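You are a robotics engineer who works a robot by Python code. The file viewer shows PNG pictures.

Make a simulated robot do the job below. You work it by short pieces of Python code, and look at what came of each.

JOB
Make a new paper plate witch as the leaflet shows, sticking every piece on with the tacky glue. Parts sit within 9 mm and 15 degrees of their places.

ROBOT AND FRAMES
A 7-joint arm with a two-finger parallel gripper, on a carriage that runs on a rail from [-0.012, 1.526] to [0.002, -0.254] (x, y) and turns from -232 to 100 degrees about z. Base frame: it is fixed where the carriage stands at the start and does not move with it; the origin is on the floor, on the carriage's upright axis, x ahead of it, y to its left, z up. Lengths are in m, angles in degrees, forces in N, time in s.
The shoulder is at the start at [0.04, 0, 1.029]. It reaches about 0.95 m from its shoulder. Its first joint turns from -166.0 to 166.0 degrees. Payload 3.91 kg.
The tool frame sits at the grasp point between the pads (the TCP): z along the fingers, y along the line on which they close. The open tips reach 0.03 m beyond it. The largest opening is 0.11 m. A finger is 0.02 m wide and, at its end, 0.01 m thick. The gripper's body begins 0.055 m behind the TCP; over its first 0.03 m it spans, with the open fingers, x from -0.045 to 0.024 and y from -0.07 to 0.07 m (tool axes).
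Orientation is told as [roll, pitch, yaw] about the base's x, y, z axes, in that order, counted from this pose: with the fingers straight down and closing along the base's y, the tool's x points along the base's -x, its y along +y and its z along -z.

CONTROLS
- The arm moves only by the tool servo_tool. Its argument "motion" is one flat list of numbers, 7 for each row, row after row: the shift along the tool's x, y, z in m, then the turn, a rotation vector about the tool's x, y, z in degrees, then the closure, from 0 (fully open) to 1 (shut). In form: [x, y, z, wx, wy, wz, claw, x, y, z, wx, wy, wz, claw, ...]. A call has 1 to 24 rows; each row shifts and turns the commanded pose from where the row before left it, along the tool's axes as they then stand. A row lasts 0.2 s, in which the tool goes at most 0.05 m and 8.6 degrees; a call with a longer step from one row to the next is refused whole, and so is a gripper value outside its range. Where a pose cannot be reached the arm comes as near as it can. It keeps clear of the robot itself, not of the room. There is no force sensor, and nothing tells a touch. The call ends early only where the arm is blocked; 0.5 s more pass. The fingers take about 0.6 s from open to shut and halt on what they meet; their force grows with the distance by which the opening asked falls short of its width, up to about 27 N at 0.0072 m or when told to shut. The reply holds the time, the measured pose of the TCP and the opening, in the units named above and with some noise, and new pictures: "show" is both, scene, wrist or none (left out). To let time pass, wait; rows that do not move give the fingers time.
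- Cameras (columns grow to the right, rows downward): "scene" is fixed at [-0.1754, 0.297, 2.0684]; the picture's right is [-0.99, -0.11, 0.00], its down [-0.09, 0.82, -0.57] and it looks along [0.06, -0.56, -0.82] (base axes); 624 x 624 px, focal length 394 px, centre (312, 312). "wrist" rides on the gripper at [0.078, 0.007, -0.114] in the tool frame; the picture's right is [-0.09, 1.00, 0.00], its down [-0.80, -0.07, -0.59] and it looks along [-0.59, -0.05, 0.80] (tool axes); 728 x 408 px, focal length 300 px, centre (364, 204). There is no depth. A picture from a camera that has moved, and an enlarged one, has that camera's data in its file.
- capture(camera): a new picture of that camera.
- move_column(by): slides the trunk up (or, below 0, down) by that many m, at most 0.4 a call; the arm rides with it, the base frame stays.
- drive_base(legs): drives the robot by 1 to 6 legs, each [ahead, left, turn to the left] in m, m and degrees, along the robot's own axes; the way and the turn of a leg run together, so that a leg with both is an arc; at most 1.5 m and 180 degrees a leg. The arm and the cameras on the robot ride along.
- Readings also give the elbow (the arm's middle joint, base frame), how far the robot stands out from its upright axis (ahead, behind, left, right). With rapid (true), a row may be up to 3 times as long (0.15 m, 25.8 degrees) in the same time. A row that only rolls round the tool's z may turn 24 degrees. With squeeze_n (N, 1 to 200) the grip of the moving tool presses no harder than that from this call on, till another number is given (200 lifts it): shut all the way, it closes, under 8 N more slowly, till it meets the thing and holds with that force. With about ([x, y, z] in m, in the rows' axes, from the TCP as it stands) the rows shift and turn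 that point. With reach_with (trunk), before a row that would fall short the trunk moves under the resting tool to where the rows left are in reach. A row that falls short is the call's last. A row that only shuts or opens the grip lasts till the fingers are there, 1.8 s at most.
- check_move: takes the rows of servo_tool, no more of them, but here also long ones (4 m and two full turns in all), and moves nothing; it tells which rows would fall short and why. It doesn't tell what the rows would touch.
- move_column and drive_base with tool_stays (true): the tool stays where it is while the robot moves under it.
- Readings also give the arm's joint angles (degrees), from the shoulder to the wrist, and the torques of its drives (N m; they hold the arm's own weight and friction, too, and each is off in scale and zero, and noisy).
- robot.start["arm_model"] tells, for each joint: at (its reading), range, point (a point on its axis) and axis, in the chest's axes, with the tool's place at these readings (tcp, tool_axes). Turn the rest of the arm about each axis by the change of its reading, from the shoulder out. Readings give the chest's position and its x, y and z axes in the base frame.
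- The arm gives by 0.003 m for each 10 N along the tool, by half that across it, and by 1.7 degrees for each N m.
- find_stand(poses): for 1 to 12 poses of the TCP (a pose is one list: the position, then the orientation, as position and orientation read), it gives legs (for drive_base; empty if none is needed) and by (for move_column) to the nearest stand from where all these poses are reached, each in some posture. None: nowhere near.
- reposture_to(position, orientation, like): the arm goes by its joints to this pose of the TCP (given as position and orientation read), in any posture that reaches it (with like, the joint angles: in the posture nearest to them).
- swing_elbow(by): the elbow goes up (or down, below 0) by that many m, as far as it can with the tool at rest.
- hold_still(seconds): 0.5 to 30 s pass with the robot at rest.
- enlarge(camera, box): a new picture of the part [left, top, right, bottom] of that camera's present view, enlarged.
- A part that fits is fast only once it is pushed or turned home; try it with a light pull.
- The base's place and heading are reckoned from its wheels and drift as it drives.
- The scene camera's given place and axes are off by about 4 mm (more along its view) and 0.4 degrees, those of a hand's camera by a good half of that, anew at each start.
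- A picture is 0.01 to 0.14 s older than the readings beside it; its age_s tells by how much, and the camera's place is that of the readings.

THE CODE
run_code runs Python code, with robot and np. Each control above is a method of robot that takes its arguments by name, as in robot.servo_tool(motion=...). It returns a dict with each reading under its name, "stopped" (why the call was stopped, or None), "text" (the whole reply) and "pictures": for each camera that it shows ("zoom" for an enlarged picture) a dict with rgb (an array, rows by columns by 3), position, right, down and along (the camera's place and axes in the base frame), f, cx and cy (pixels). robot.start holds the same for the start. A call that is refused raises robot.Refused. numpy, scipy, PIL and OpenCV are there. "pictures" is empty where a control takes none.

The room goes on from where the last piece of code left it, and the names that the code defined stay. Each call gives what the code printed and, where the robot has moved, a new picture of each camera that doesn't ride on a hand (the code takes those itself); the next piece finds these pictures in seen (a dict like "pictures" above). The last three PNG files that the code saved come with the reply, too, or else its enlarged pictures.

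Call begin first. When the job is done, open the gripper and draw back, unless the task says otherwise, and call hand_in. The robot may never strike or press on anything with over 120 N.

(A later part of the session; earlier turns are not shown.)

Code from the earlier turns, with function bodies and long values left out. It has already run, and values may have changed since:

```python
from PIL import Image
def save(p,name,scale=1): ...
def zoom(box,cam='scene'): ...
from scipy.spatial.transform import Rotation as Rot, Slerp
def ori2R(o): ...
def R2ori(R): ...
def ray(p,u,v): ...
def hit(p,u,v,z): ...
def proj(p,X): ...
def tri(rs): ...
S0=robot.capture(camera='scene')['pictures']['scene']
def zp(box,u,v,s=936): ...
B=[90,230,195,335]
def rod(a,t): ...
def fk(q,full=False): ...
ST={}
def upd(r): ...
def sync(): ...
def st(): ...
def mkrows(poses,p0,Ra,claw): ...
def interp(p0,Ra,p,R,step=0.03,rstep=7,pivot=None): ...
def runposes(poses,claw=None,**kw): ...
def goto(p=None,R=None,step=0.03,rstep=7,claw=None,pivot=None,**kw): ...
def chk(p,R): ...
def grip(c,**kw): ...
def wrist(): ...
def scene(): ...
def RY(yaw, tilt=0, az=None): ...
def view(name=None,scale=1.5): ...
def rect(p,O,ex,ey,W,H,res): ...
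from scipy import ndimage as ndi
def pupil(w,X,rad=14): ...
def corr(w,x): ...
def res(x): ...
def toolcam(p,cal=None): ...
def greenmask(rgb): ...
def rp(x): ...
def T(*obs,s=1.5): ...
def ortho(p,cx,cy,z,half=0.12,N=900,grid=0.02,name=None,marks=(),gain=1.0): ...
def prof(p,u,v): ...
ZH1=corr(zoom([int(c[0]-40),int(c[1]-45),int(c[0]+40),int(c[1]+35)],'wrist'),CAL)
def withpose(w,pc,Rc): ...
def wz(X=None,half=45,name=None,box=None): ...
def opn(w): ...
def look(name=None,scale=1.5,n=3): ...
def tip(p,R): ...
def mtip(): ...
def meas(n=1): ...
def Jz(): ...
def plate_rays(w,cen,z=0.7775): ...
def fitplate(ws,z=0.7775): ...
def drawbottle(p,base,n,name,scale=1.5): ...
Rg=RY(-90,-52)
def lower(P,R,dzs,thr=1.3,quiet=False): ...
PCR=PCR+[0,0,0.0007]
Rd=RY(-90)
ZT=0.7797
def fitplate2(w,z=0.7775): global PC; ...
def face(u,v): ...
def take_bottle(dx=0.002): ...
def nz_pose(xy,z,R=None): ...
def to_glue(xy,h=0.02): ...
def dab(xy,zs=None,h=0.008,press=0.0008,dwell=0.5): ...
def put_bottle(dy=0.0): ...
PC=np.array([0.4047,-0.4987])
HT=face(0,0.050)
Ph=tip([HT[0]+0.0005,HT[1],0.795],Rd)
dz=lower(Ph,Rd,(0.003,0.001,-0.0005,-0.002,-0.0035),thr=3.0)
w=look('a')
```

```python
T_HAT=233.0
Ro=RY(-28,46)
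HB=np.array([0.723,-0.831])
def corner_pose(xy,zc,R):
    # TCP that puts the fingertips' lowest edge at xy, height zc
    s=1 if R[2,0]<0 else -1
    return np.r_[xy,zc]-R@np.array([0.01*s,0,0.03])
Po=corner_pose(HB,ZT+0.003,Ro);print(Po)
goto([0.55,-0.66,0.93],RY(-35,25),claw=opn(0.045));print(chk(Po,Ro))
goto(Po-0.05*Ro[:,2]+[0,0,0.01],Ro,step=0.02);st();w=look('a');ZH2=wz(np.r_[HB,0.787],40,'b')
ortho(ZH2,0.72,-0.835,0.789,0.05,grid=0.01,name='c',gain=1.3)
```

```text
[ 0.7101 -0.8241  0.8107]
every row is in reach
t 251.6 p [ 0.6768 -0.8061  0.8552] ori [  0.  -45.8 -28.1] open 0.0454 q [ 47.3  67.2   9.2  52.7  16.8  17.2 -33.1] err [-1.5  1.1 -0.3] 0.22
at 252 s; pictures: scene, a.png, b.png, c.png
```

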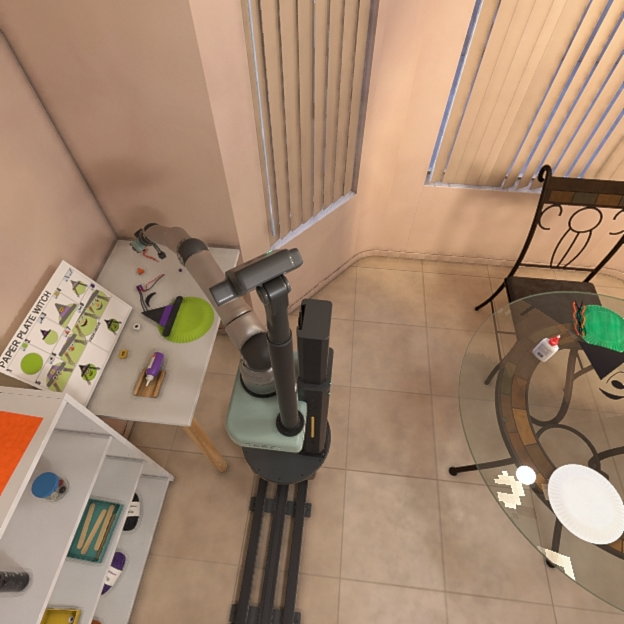

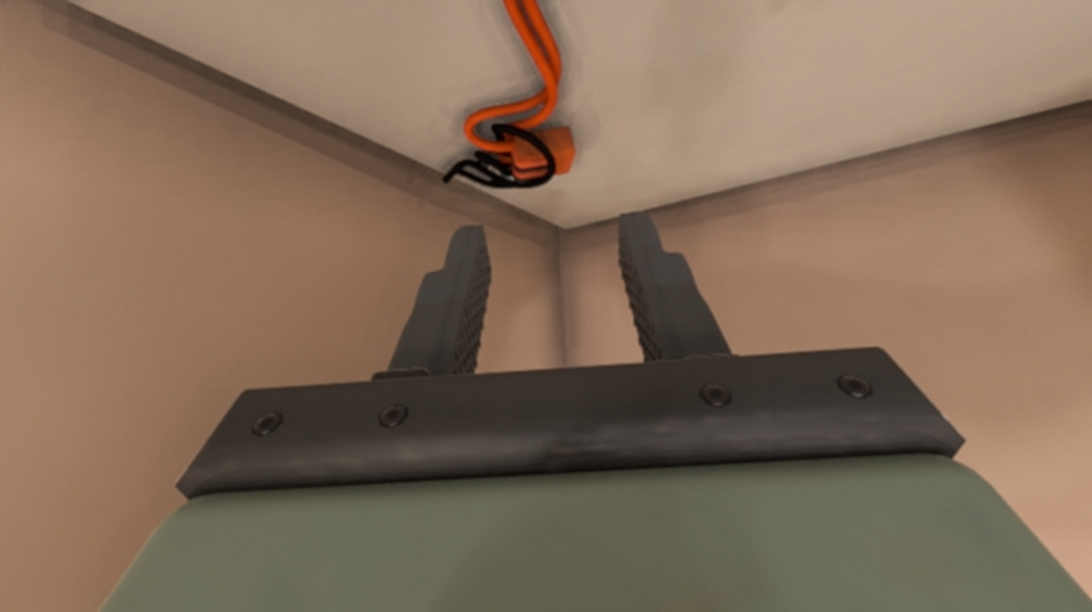

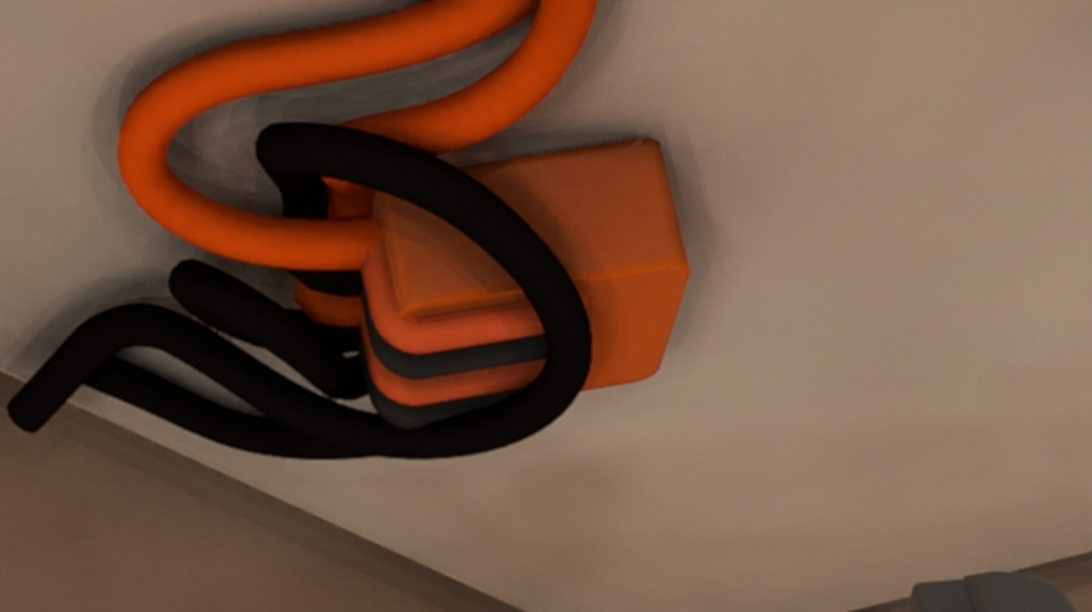

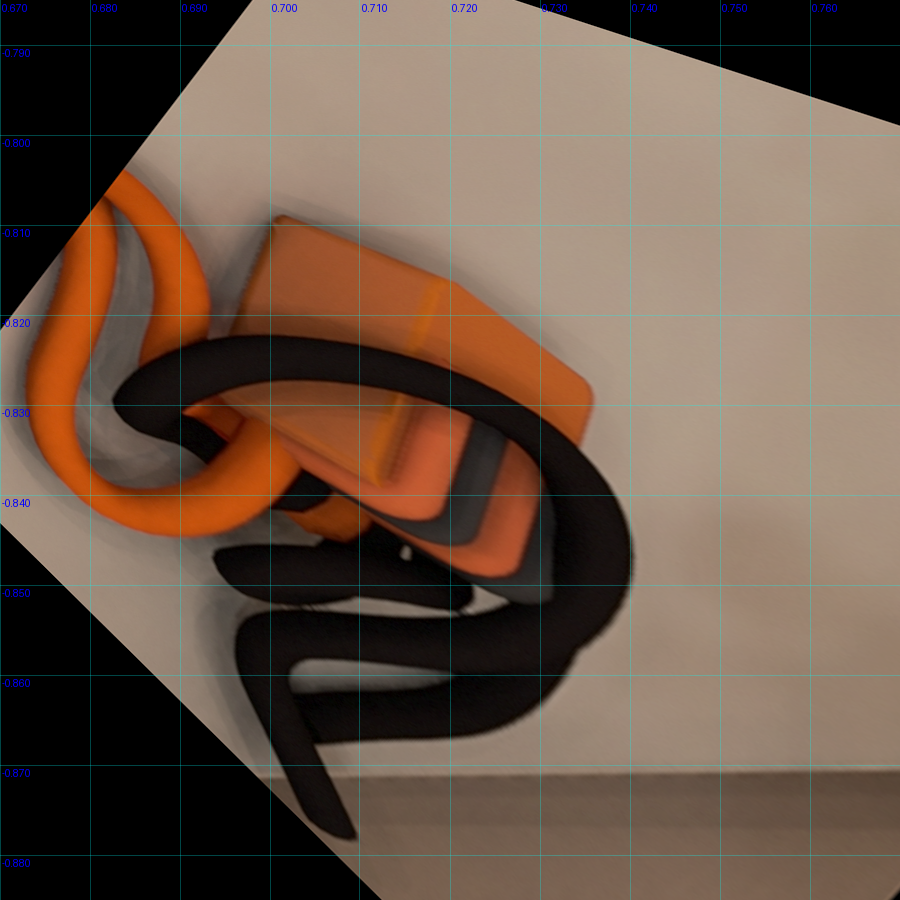

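```python
print(tri([ray(ZH2,688/1.5,268/1.5),ray(ZH1,678/1.5,342/1.5),ray(S0,*zp(B,437,205))]),tri([ray(ZH2,688/1.5,268/1.5),ray(ZH1,678/1.5,342/1.5)]))
HB=np.array([0.7235,-0.8335]);Ro=RY(-26,46)
Po=corner_pose(HB,ZT+0.0045,Ro);print(chk(Po,Ro))
goto(Po+[0,0,0.022],Ro,step=0.012,claw=opn(0.04));st();print(ST['tau'])
dz=lower(Po,Ro,(0.014,0.009,0.005,0.002,0),thr=2.5);print(dz)
w=look('a');z=wz(np.r_[HB,0.787],55,'b')
```

```text
(array([ 0.7142, -0.8114,  0.7917]), [0.002047868008638919, 0.0014194468508666842, 0.0028164327405378843]) (array([ 0.7223, -0.8173,  0.7875]), [0.00012070902505178474, 0.00012070902505180739])
every row is in reach
t 253.5 p [ 0.7108 -0.827   0.8343] ori [  0.3 -45.8 -26.1] open 0.0402 q [ 44.9  81.3   7.3  26.4  15.7  29.8 -31.3] err [0.5 0.1 0.1] 0.31
[ -0.51 -29.15   0.79  -9.41   0.19  -0.62   0.1 ]
0.014 [ 0.7293 -0.8353  0.805 ] [-0.4  1.1 -0.4] [ -0.24 -28.63   0.93  -9.39   0.21  -0.59   0.11]
0.009 [ 0.7287 -0.8363  0.7987] [-1.1  0.1 -1.6] [ -0.44 -29.35   0.63  -9.12   0.17  -0.62   0.14]
0.005 [ 0.7287 -0.8363  0.7955] [-1.   0.1 -0.9] [ -0.01 -29.64   1.03  -8.77   0.24  -0.72   0.07]
0.002 [ 0.7291 -0.8356  0.7919] [-0.7  0.8 -1.4] [ -0.44 -29.62   1.13  -9.4    0.25  -0.74   0.06]
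0 [ 0.7286 -0.8361  0.7906] [-1.2  0.3 -0.8] [ -0.24 -29.46   1.05  -8.65   0.22  -0.71   0.07]
None
at 258 s; pictures: scene, a.png, b.png
```

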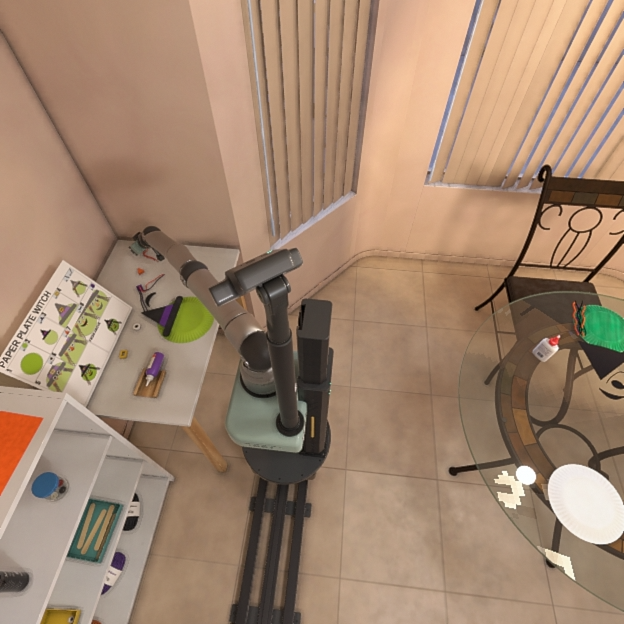

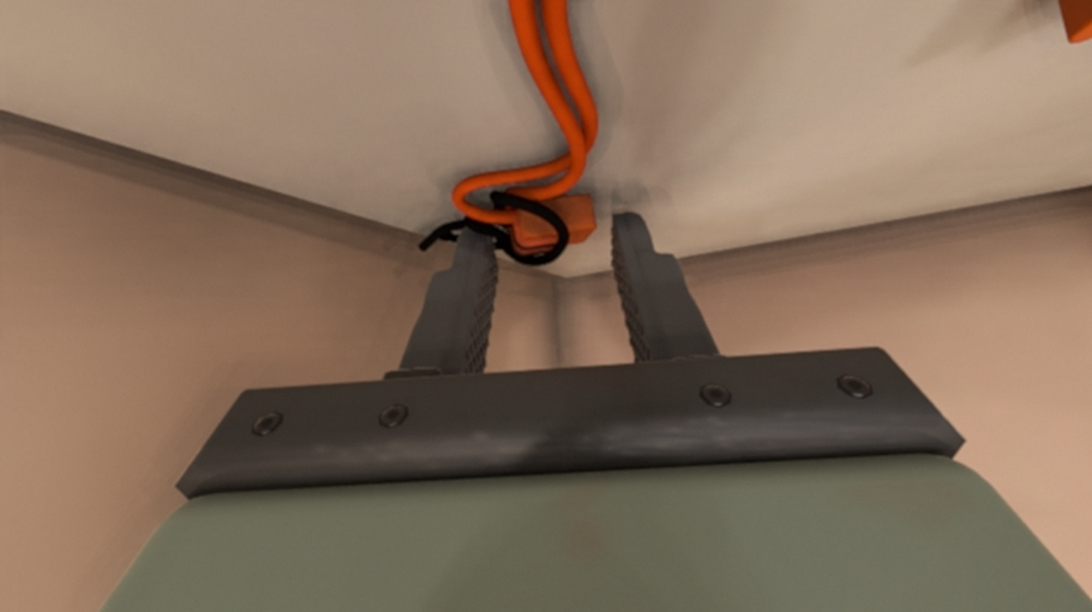

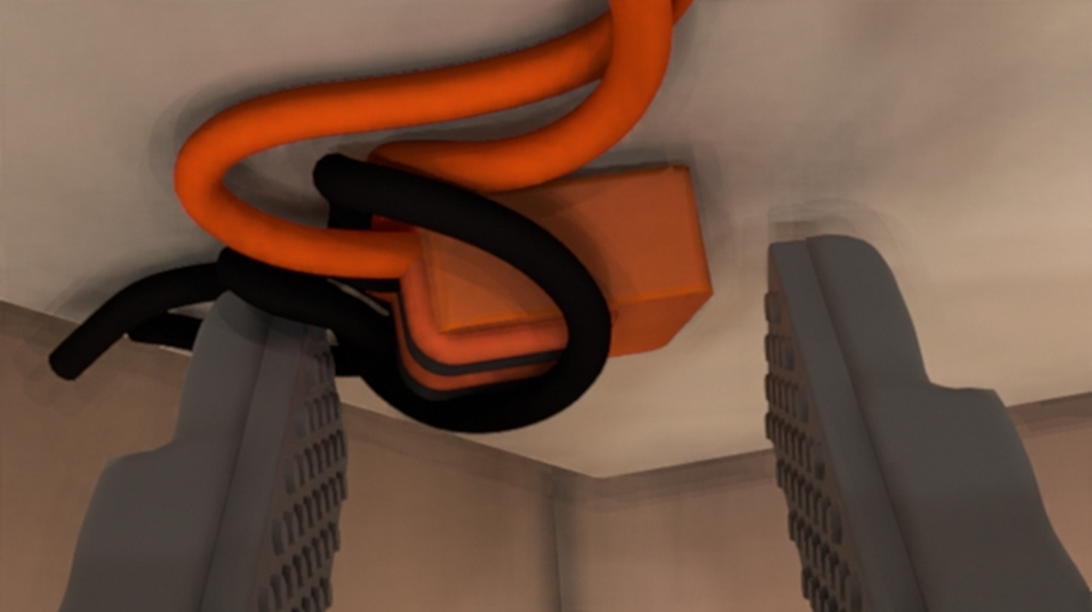

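```python
grip(1.0,squeeze_n=8);upd(robot.hold_still(seconds=0.5));st();w=look();z=wz(box=[310,100,420,210],name='a')
goto(Po+[-0.015,0.012,0.02],Ro,step=0.006);st();w=look('c');z=wz(box=[310,100,420,210],name='b')
```

```text
t 263.6 p [ 0.7098 -0.8273  0.8119] ori [  0.3 -46.  -26.1] open 0.0261 q [ 44.9  84.1   7.7  24.2  15.8  29.1 -32.1] err [-0.5 -0.2 -0.3] 0.24
t 265.7 p [ 0.6939 -0.8145  0.8323] ori [  0.3 -46.  -26.1] open 0.0261 q [ 47.1  74.3  10.4  42.   16.6  21.5 -35.4] err [-1.4  0.6  0.1] 0.24
at 266 s; pictures: scene, a.png, c.png, b.png
```

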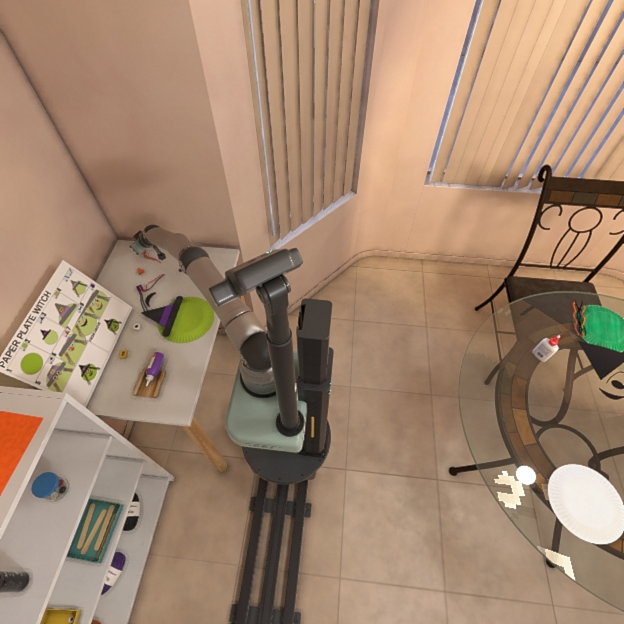

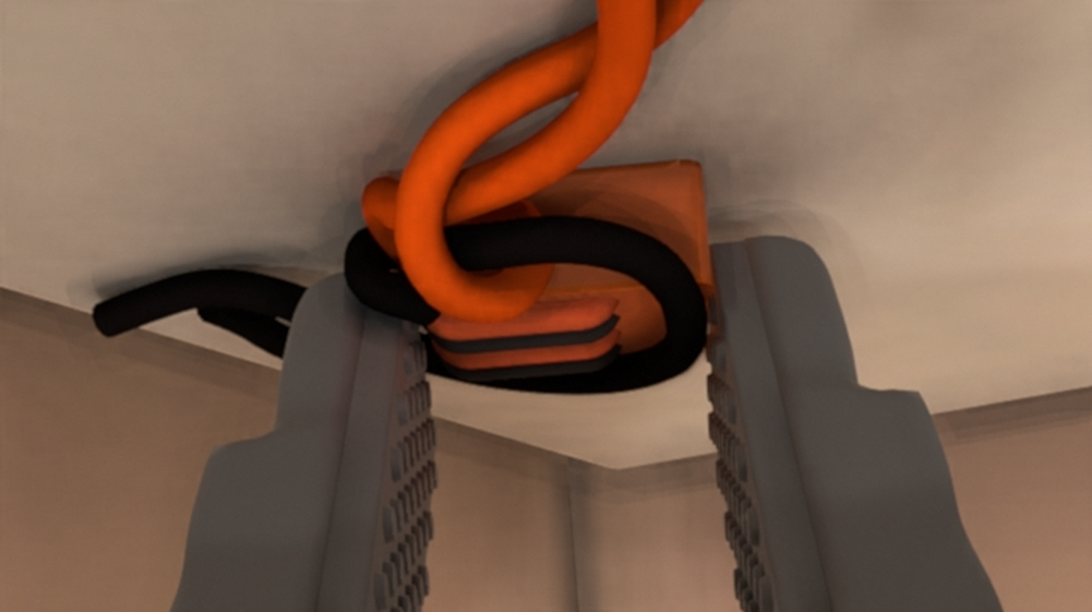

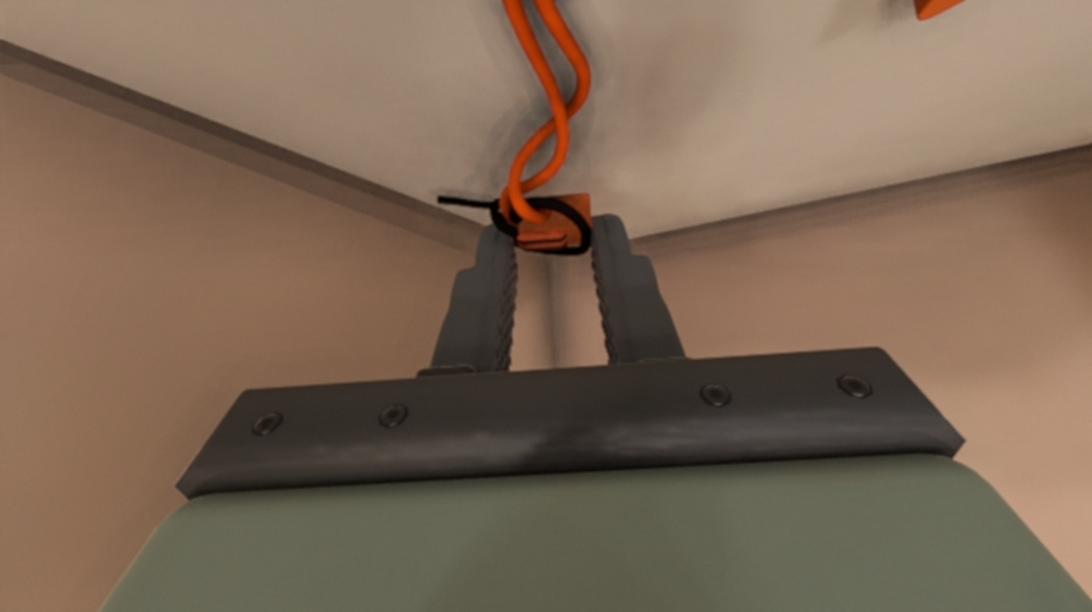

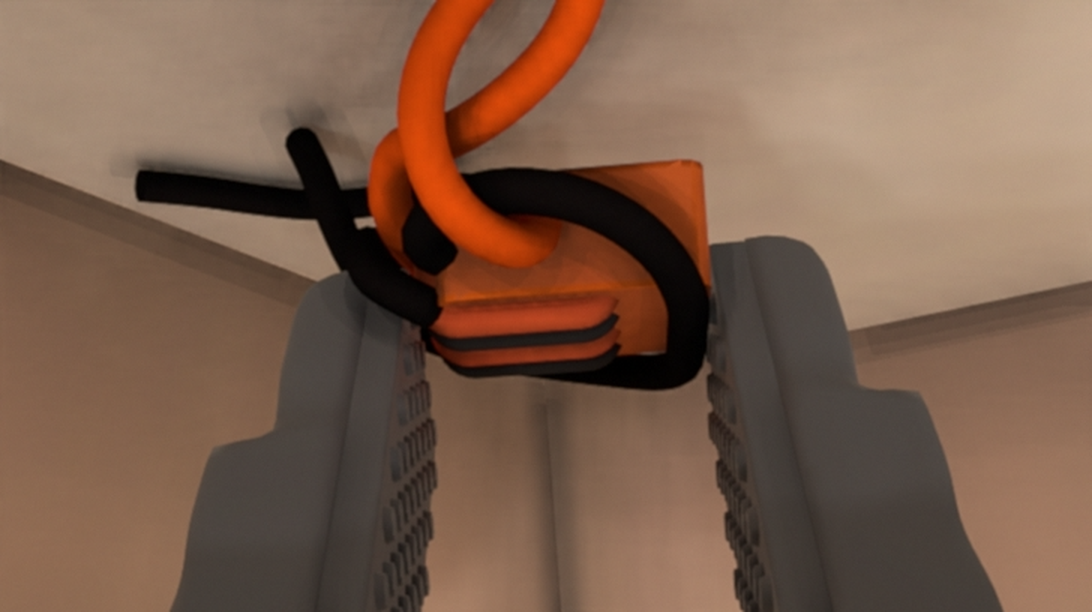

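```python
goto([0.66,-0.79,0.90],Ro,step=0.015);goto([0.60,-0.76,0.96],Ro,step=0.02)
Ro2=RY(-115,46)
SO=np.array([0.44,-0.765]);d155=np.array([np.cos(np.radians(155)),np.sin(np.radians(155))])
P1=corner_pose(SO+0.11*d155,ZT+0.13,Ro2);print(chk(P1,Ro2))
goto(P1+[0,0,0.03],Ro2,step=0.02,rstep=6);st();w=look('a')
c=proj(S0,P1-[0,0,0.08]);save(zoom([int(c[0]-35),int(c[1]-35),int(c[0]+35),int(c[1]+35)]),'c.png',1.2)
```

```text
every row is in reach
t 276.9 p [ 0.3457 -0.7037  0.9702] ori [   0.  -46. -115.] open 0.0256 q [-13.3  66.3 -84.3 109.7  42.1  36.6  38.1] err [-0.8  1.5  2.5] 0.0
at 278 s; pictures: scene, a.png, c.png
```

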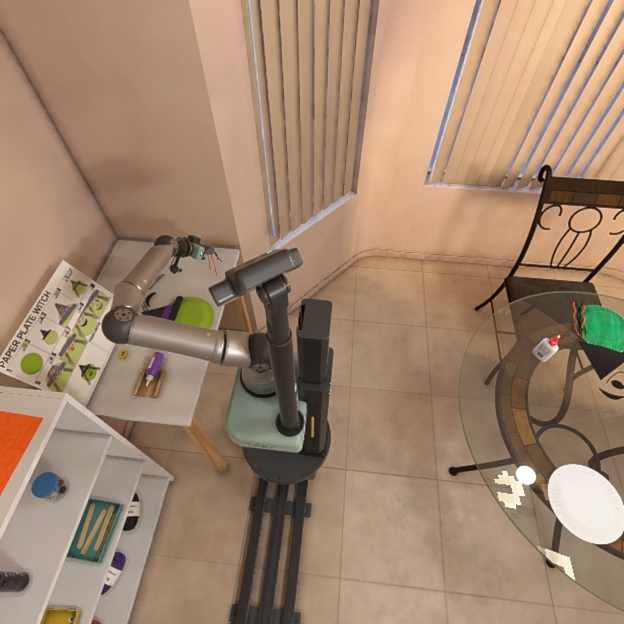

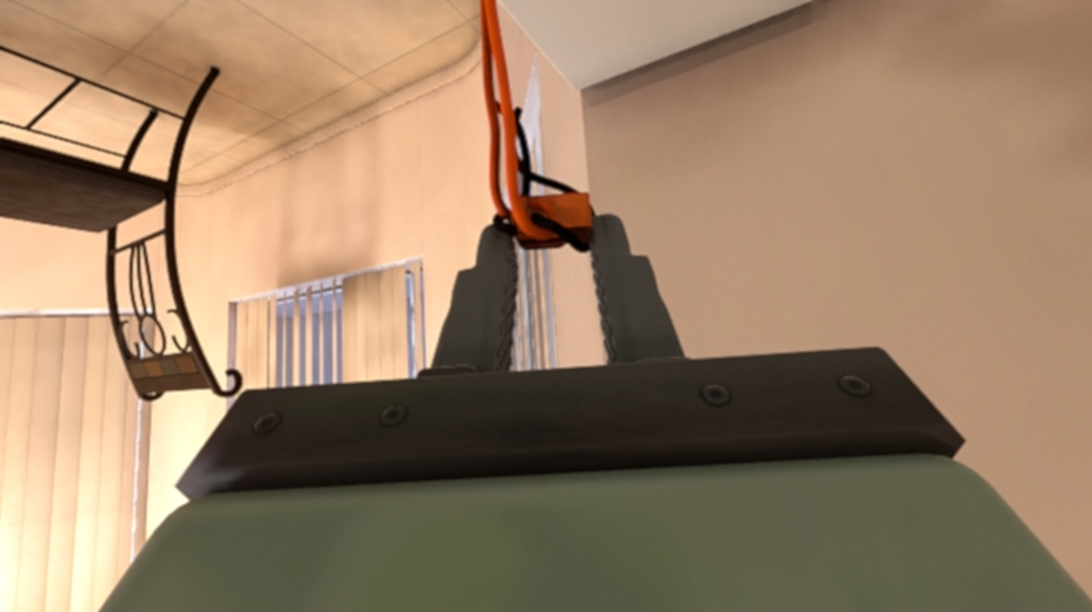

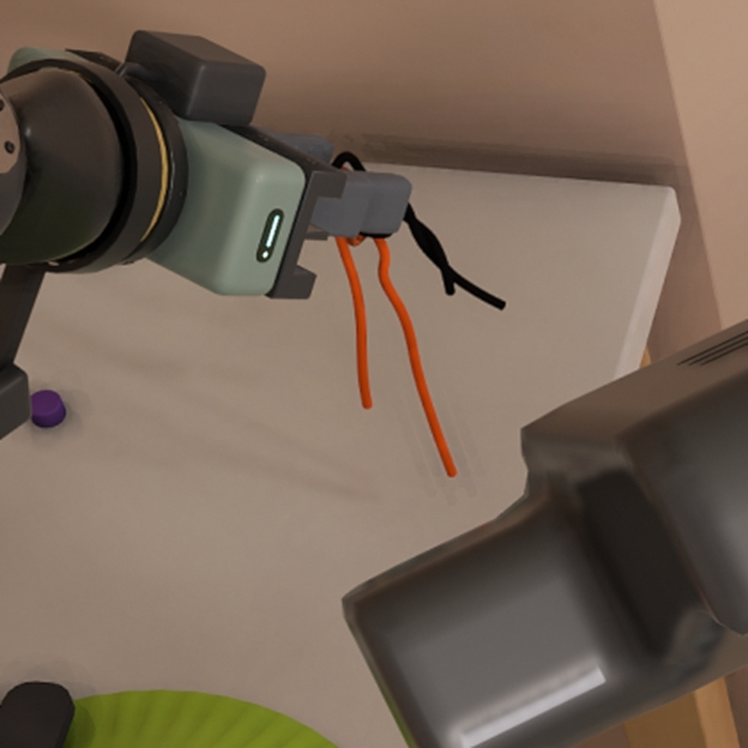

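```python
print(ST['r']['elbow'])
r=upd(robot.swing_elbow(by=0.08));st();print(ST['r']['elbow'])
goto(corner_pose(SO+0.11*d155,ZT+0.10,Ro2),Ro2,step=0.015)
goto(corner_pose(SO+0.02*d155,ZT+0.02,Ro2),Ro2,step=0.012);goto(corner_pose(SO,ZT+0.012,Ro2),Ro2,step=0.008)
dz=lower(corner_pose(SO,ZT+0.004,Ro2),Ro2,(0.005,0.003,0.0015,0,-0.0015),thr=1.5);print(dz,ST['r']['elbow'])
w=look();z=wz(box=[310,100,420,210],name='a')
```

```text
[0.3929, -0.2141, 1.178]
t 282.3 p [ 0.3456 -0.7042  0.9703] ori [  -0.1  -46.  -114.9] open 0.0253 q [ -9.7  52.2 -71.4 109.7  10.9  29.6  63.1] err [-0.9  1.   2.6] 0.07
[0.3525, -0.2419, 1.2515]
0.005 [ 0.4368 -0.7725  0.7976] [-0.2 -1.2  1.7] [ -0.4  -21.89  -8.59  -3.1   -0.38  -0.29   0.12]
0.003 [ 0.4372 -0.7719  0.7949] [ 0.1 -0.6  1. ] [ -0.09 -22.06  -8.85  -3.55  -0.42  -0.26   0.14]
0.0015 [ 0.4364 -0.7706  0.7931] [-0.7  0.7  0.7] [  0.03 -22.04  -8.68  -3.36  -0.41  -0.25   0.09]
0 [ 0.4366 -0.7708  0.7923] [-0.5  0.4  1.5] [ -0.09 -21.96  -8.8   -3.39  -0.4   -0.23   0.13]
-0.0015 [ 0.436  -0.7713  0.792 ] [-1.1 -0.   2.6] [ -0.1  -20.82  -7.99  -2.76  -0.23  -0.1    0.14]
None [0.4121, -0.3071, 1.1144]
at 291 s; pictures: scene, a.png
```

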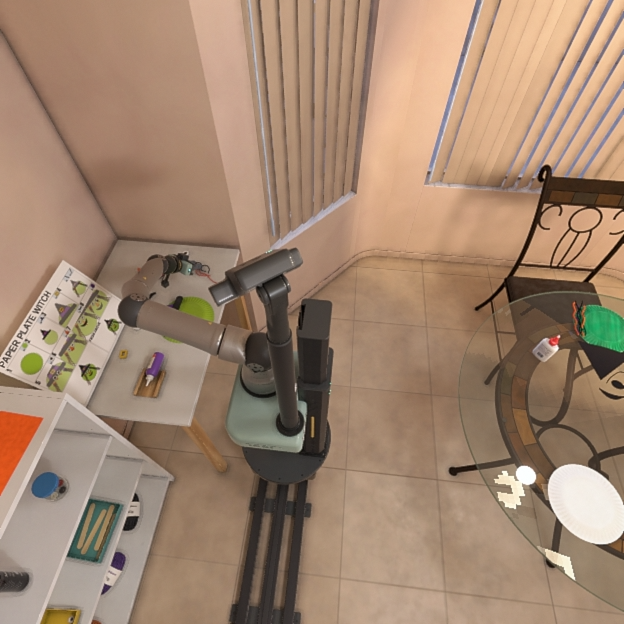

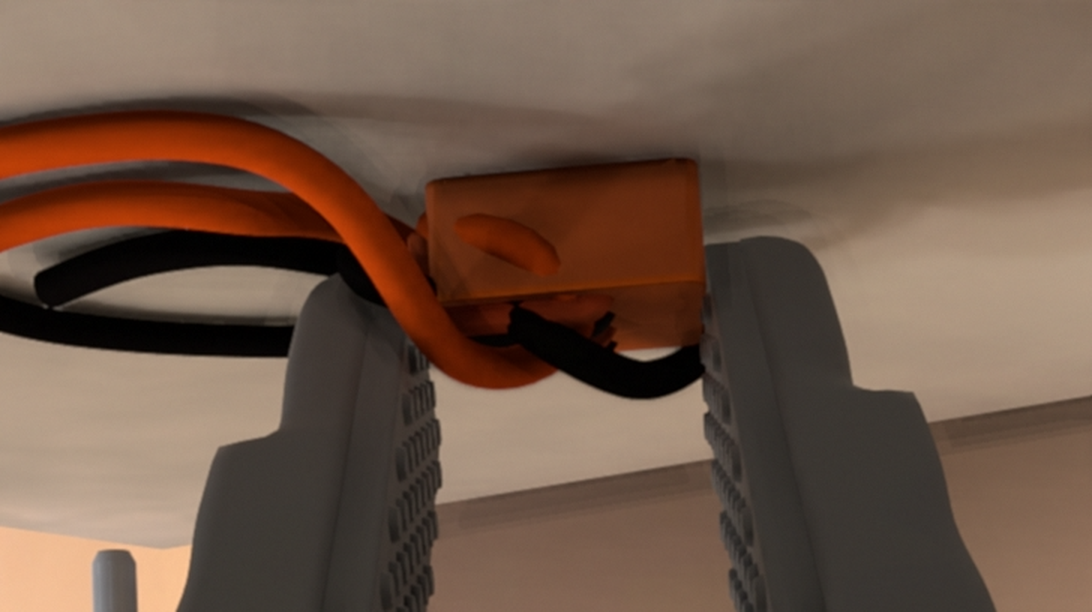

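```python
goto(corner_pose(SO,ZT+0.004,Ro2),Ro2);grip(opn(0.036));st()
goto(ST['cp']+[0,0,0.01]-0.015*Ro2[:,2],step=0.006);goto(ST['cp']+[0,0,0.04],step=0.012)
Rs=RY(-25)
goto([0.43,-0.74,0.92],RY(-70,10),rstep=6);goto(tip([*SO,0.83],Rs),Rs,claw=opn(0.06));st();w=look('a');z=wz(np.r_[SO,0.785],60,'b')
ortho(z,*SO,0.789,0.05,grid=0.01,name='c',gain=1.3)
```

```text
t 295.9 p [ 0.4446 -0.7516  0.8131] ori [  -0.2  -46.1 -114.8] open 0.0362 q [  2.5  74.4 -59.3  86.   18.5  32.7  73.1] err [-1.6  0.1  1.4] 0.18
t 302.5 p [ 0.4391 -0.7659  0.8608] ori [  0.    0.2 -24.7] open 0.0603 q [ 45.9  52.8 -10.6  70.9   9.9  57.4 -33. ] err [-0.9 -0.9  0.8] 0.36
at 303 s; pictures: scene, a.png, b.png, c.png
```

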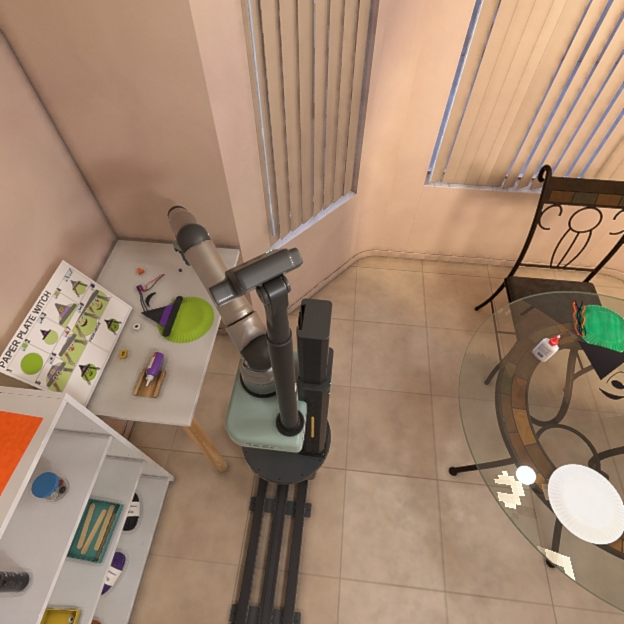

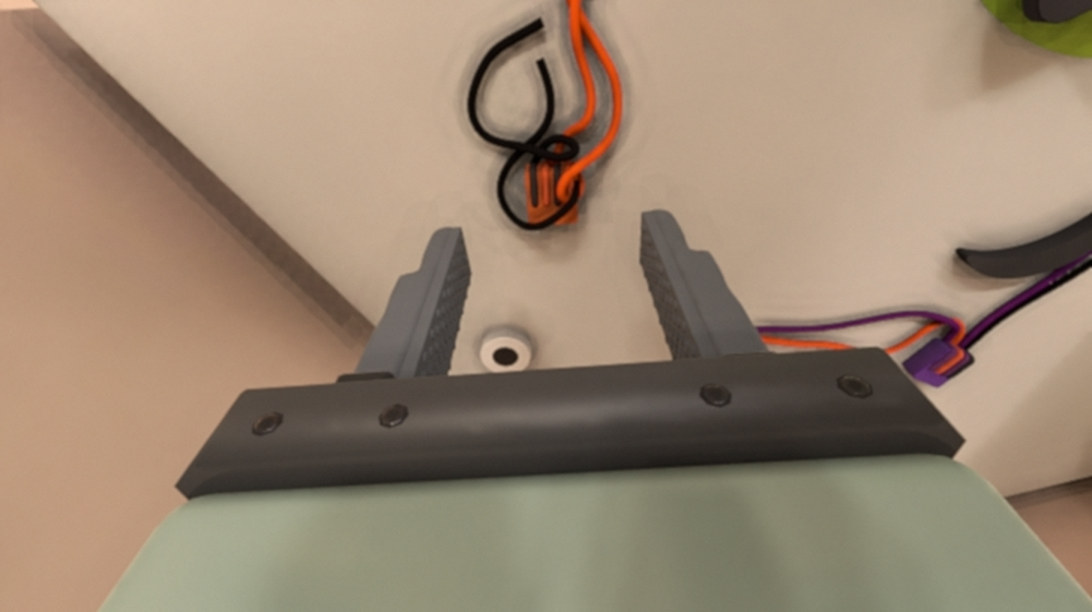

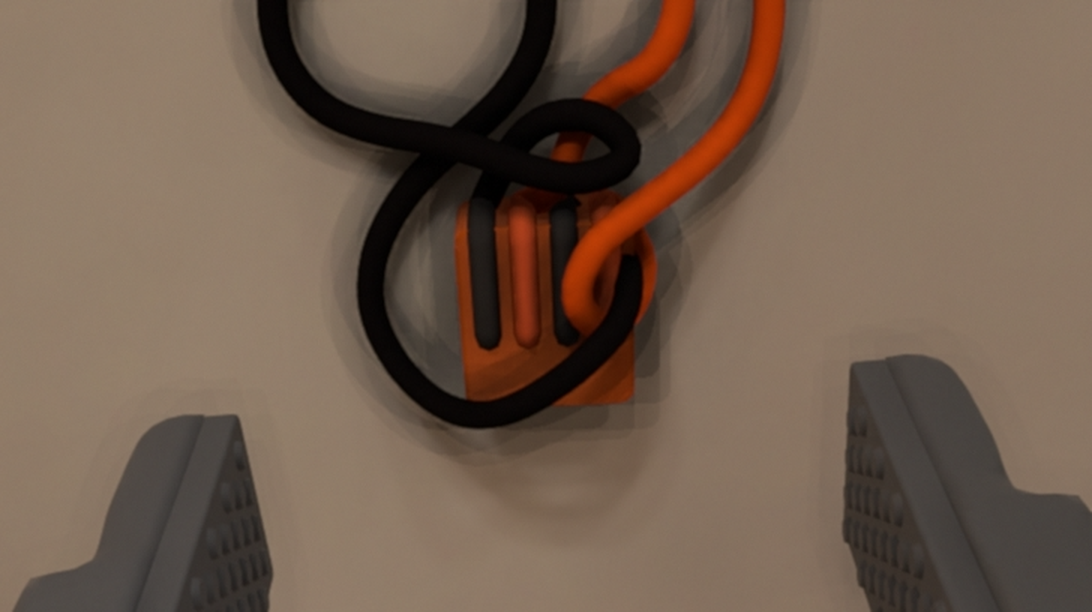

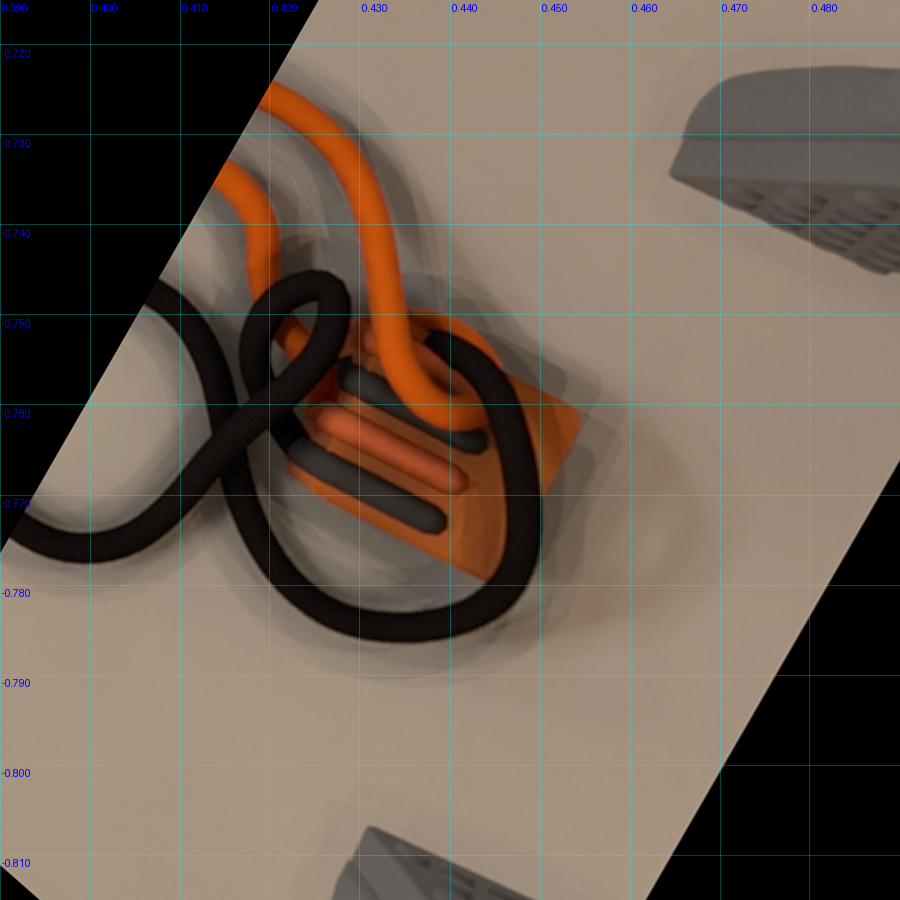

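```python
goto([0.45,-0.62,0.90],RY(-60),claw=opn(0.04));goto(tip([0.455,-0.4985,0.82],Rd),Rd)
goto(tip([0.455,-0.4985,0.7965],Rd),Rd,step=0.008);w0=look();grip(1.0,squeeze_n=6);upd(robot.hold_still(seconds=0.5));st()
wa=look();PC=np.array([0.4055,-0.4985]);print(fitplate([w0]),fitplate([wa]))
goto(ST['cp']+[0.003,0.004,0.0005],step=0.002);wb=look();print(fitplate([wb]),ST['tau'])
Image.fromarray(np.vstack([wa['rgb'],wb['rgb']])).save('a.png')
grip(opn(0.04));goto(ST['cp']+[0,0,0.03],step=0.01)
```

```text
t 309.1 p [ 0.454  -0.4987  0.829 ] ori [ -0.3  -0.1 -90.1] open 0.0057 q [ 11.5  37.8 -23.3 111.9  24.4  35.4  39.4] err [-1.  -0.2  2.5] 0.33
(array([ 0.4069, -0.5003,  0.1103]), 32, np.float64(0.00012)) (array([ 0.4028, -0.5003,  0.1104]), 33, np.float64(0.00011))
(array([ 0.402 , -0.4998,  0.1106]), 34, np.float64(8e-05)) [ -0.4  -18.7   -2.28  -5.11   0.03   0.02   0.09]
at 312 s; pictures: scene, a.png
```

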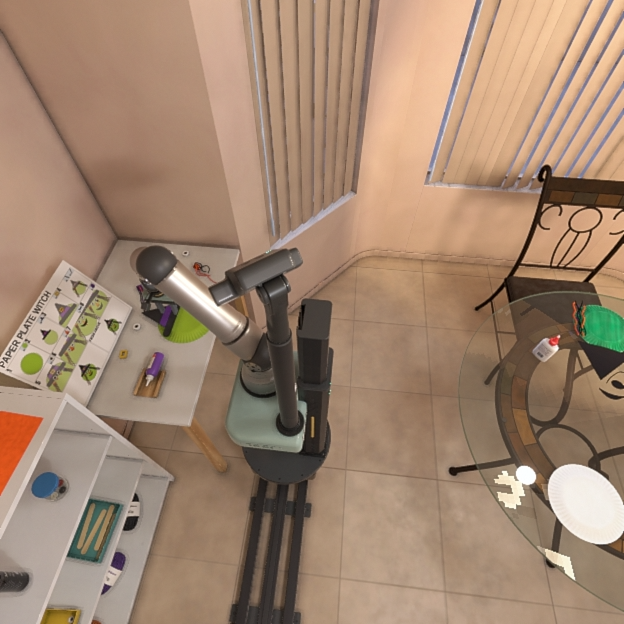

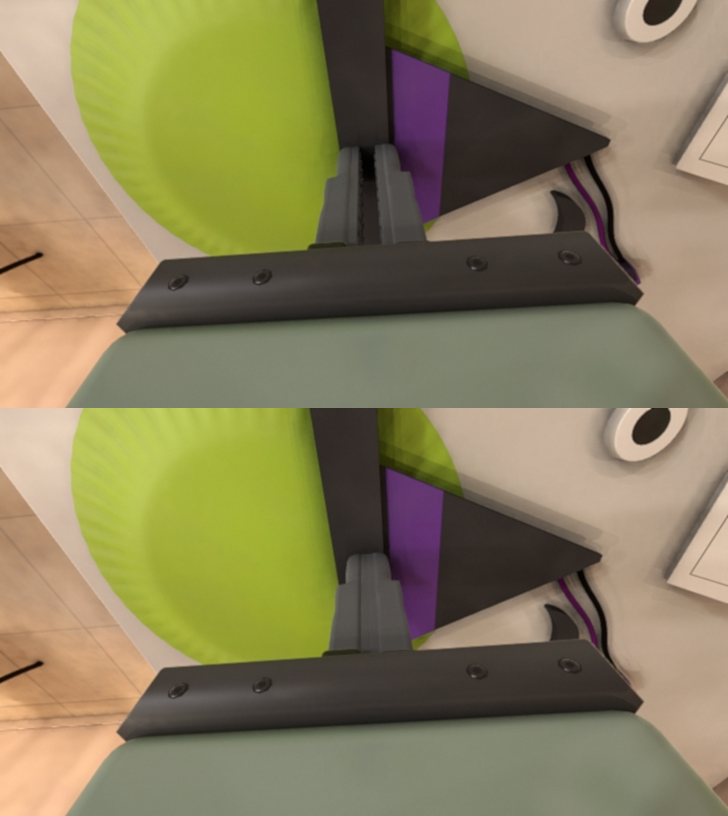

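```python
def hover(xy,R,zs,fix=True,step=0.012):
    # visit free-air fingertip heights, and fold the mean reading error into my record of the commanded pose
    es=[];rs=[]
    for z_ in zs:
        goto(tip([*xy,z_],R),R,step=step);meas();es.append(ST['mp']+0.03*ST['mR'][:,2]-(ST['cp']+0.03*ST['cR'][:,2]));rs.append(Rot.from_matrix(ST['mR']@ST['cR'].T).as_rotvec())
    e=np.mean(es,0);r=np.mean(rs,0)
    if fix:
        t=ST['cp']+0.03*ST['cR'][:,2]+e;ST['cR']=Rot.from_rotvec(r).as_matrix()@ST['cR'];ST['cp']=t-0.03*ST['cR'][:,2]
    print('err mm',(np.array(es)*1000).round(1).tolist(),np.degrees(r).round(2))
PC=np.array([0.402,-0.4995])
hover([0.4515,-0.4985],Rd,(0.82,0.811,0.804))
goto(tip([0.4515,-0.4985,0.7955],Rd),Rd,step=0.005);w0=look();print(mtip());grip(1.0,squeeze_n=6);upd(robot.hold_still(seconds=0.5));st()
wa=look();print(fitplate([w0]),fitplate([wa]))
if ST['open']>0.02:
    goto(ST['cp']+[0.005,0.004,0.001],step=0.002);wb=look();PC=PC+[0.004,0.003];print(fitplate([wb]),ST['tau'],mtip())
    Image.fromarray(np.vstack([wa['rgb'],wb['rgb']])).save('a.png')
    goto(ST['cp']-[0,0,0.0007])
grip(opn(0.031));goto(ST['cp']+[0,0,0.006]);grip(opn(0.045));goto(ST['cp']+[0,0,0.03],step=0.01)
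```

```text
err mm [[-0.8, -0.8, 1.4], [-1.7, -1.0, 1.4], [-1.7, 0.8, 1.1]] [-0.08  0.36 -0.11]
[ 0.45   -0.4988  0.7964]
t 316.1 p [ 0.4511 -0.4987  0.8266] ori [  0.2  -0.2 -90.2] open 0.0258 q [ 12.1  37.8 -22.7 112.5  25.   34.3  38.6] err [-0.4 -0.2  1.1] 0.35
(array([ 0.4041, -0.4999,  0.1106]), 31, np.float64(0.00013)) (array([ 0.4021, -0.5   ,  0.1107]), 33, np.float64(0.00014))
(array([ 0.4073, -0.496 ,  0.1106]), 32, np.float64(0.00013)) [ -0.26 -18.41  -2.08  -5.07   0.06  -0.03   0.05] [ 0.4564 -0.4948  0.7961]
at 320 s; pictures: scene, a.png
```

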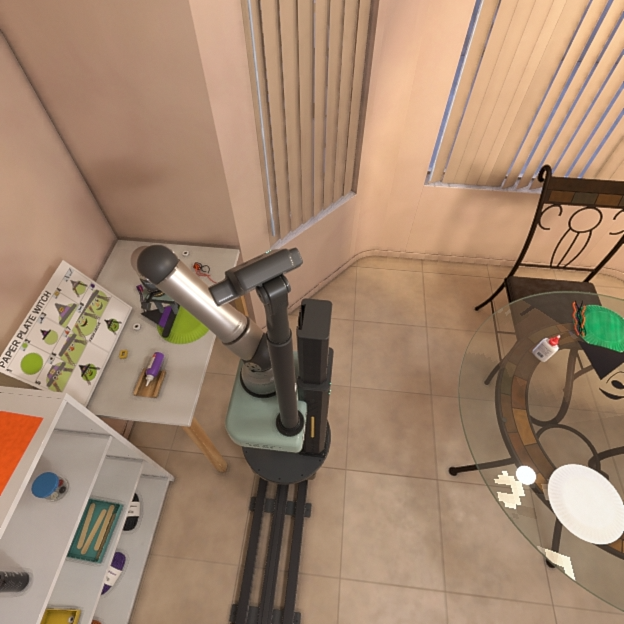

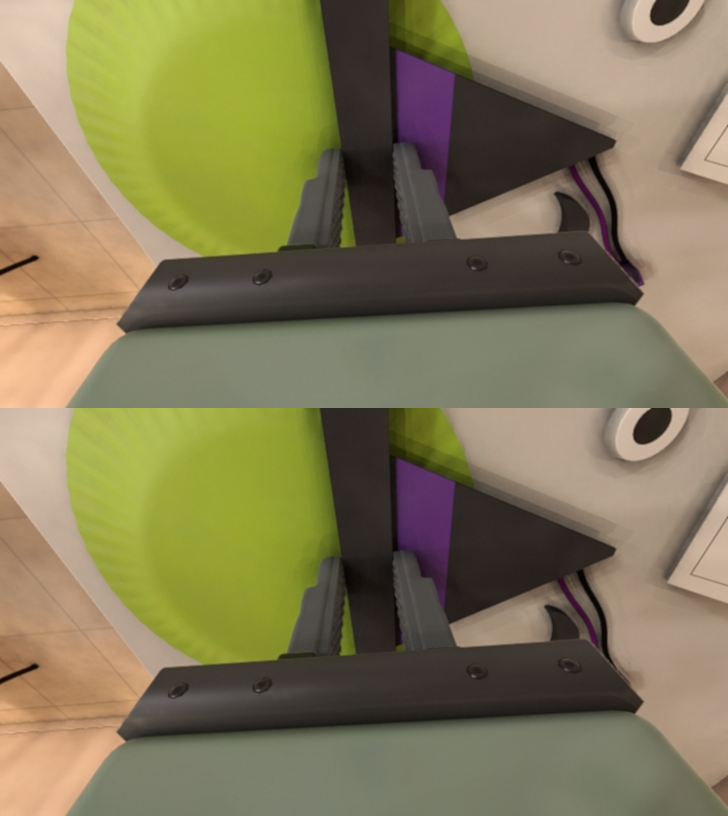

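```python
P=tip([0.4565,-0.4948,0.7962],Rd)
goto(P+[0,0,0.008],Rd,step=0.01,claw=opn(0.034));goto(P,Rd,step=0.004);grip(1.0,squeeze_n=8);upd(robot.hold_still(seconds=0.5));st();wa=look()
goto(P+[0,0,0.005],Rd,step=0.0015);wb=look();st()
Image.fromarray(np.vstack([wa['rgb'],wb['rgb']])).save('a.png')
goto(P+[0,0,0.0005],Rd,step=0.002);grip(opn(0.031));goto(ST['cp']+[0,0,0.006]);grip(opn(0.045));goto(ST['cp']+[0,0,0.03],step=0.01)
def rimx(w,row):
    g=w['rgb'][row].astype(float);c=g[:,1]-g[:,2];i=np.where(c[:300]>50)[0].min();return i-(c[i]-50)/(c[i]-c[i-1])
print([(round(rimx(wa,r),1),round(rimx(wb,r),1)) for r in (20,60,120,180)])
```

```text
t 323.7 p [ 0.4559 -0.4943  0.8267] ori [  0.2   0.5 -89.5] open 0.0254 q [ 12.   38.  -22.4 111.9  25.   35.   38.7] err [-0.6  0.5  0.5] 0.73
t 324.8 p [ 0.4561 -0.4961  0.8319] ori [  0.2   0.5 -89.5] open 0.0254 q [ 11.6  37.3 -22.8 111.9  24.6  35.6  39. ] err [-0.4 -1.3  0.7] 0.73
[(np.float64(69.7), np.float64(69.7)), (np.float64(67.2), np.float64(67.3)), (np.float64(78.1), np.float64(78.1)), (np.float64(110.3), np.float64(110.4))]
at 329 s; pictures: scene, a.png
```

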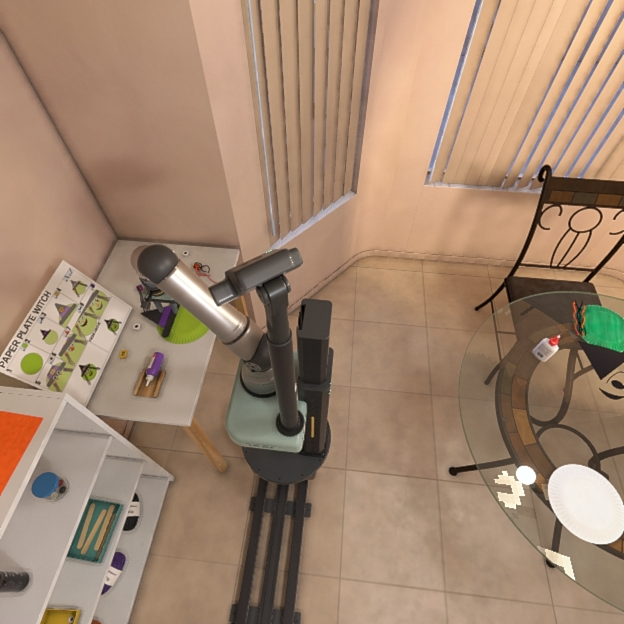

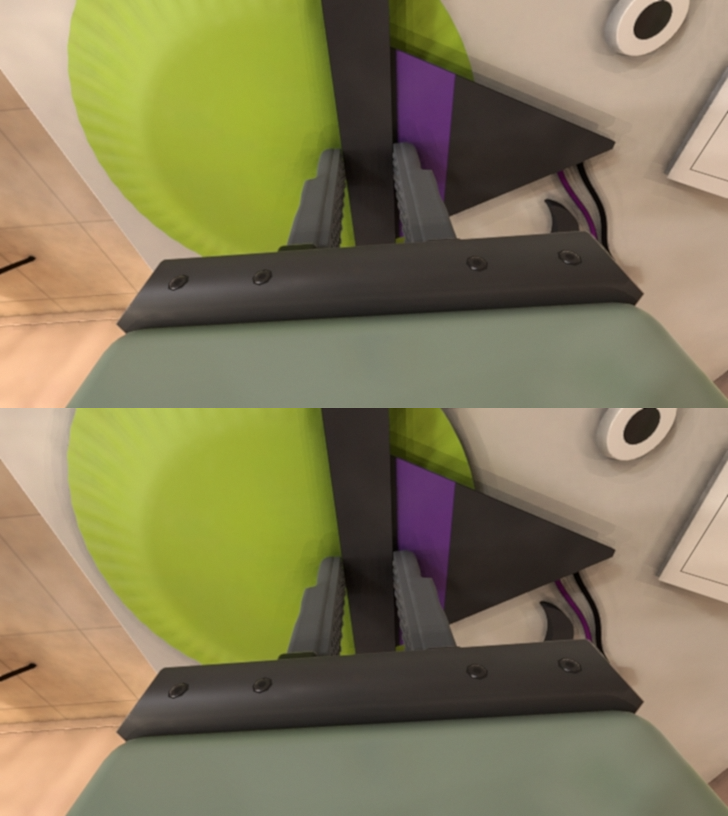

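```python
FA=0.0
def face(u,v):
    a=np.radians(FA);return PC+v*np.array([np.cos(a),np.sin(a)])+u*np.array([np.sin(a),-np.cos(a)])
def unface(p):
    a=np.radians(FA);d=np.array(p)[:2]-PC;return np.array([d@[np.sin(a),-np.cos(a)],d@[np.cos(a),np.sin(a)]])
def fitband(w):
    # top edge of the purple band gives the face's heading
    rgb=w['rgb'].astype(np.float32);ch=rgb[...,2]-rgb[...,1];pts=[]
    for u in np.r_[np.linspace(-0.034,-0.02,8),np.linspace(0.02,0.034,8)]:
        vs=np.linspace(0.080,0.100,81);X=np.array([np.r_[face(u,v),0.7935] for v in vs]);uv=proj(w,X)
        c=ndi.map_coordinates(ch,[uv[:,1]-.5,uv[:,0]-.5],order=1)
        if c[:8].mean()<25 or c[-8:].mean()>12: continue
        th=(c[:8].mean()+c[-8:].mean())/2;i=np.where(c>th)[0].max();pts.append((u,vs[i]+(c[i]-th)/(c[i]-c[i+1])*0.00025))
    pts=np.array(pts);k,b=np.polyfit(pts[:,0],pts[:,1],1);return np.degrees(np.arctan(k)),b,len(pts)
def survey(name='b',marks=(),z=0.80):
    global PC,FA
    goto([PC[0]+0.03,PC[1]+0.025,0.94],Rd,claw=0,squeeze_n=200,rstep=8,step=0.035);w=look()
    r=fitplate([w]);PC=r[0][:2].copy();r=fitplate([w]);PC=r[0][:2].copy();a,b,n=fitband(w);FA=FA+a
    print('plate',r,'FA',round(FA,2),'band top v',round(b,4),n)
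    if name:
        z_=wz(np.r_[face(0,0.01),0.79],100);ortho(z_,*face(0,0.015),z,0.10,name=name,gain=1.2,grid=0,marks=[face(*m) if np.ndim(m)==1 else np.array([face(*q) for q in m]) for m in marks])
    return w
PC=np.array([0.407,-0.4955])
w=survey('a',z=0.7935,marks=[(0,0.049),(0,0.0775)])
goto([0.57,-0.33,0.90],RY(0));goto(tip([0.585,-0.322,0.825],RY(0)),RY(0),claw=opn(0.06));w=look('b');z=wz([0.585,-0.322,0.785],45)
ortho(z,0.585,-0.322,0.7865,0.035,grid=0.01,name='c');ZBK=z
```

```text
plate (array([ 0.4093, -0.4954,  0.1098]), 61, np.float64(9e-05)) FA -0.1 band top v 0.0905 16
at 334 s; pictures: scene, a.png, b.png, c.png
```

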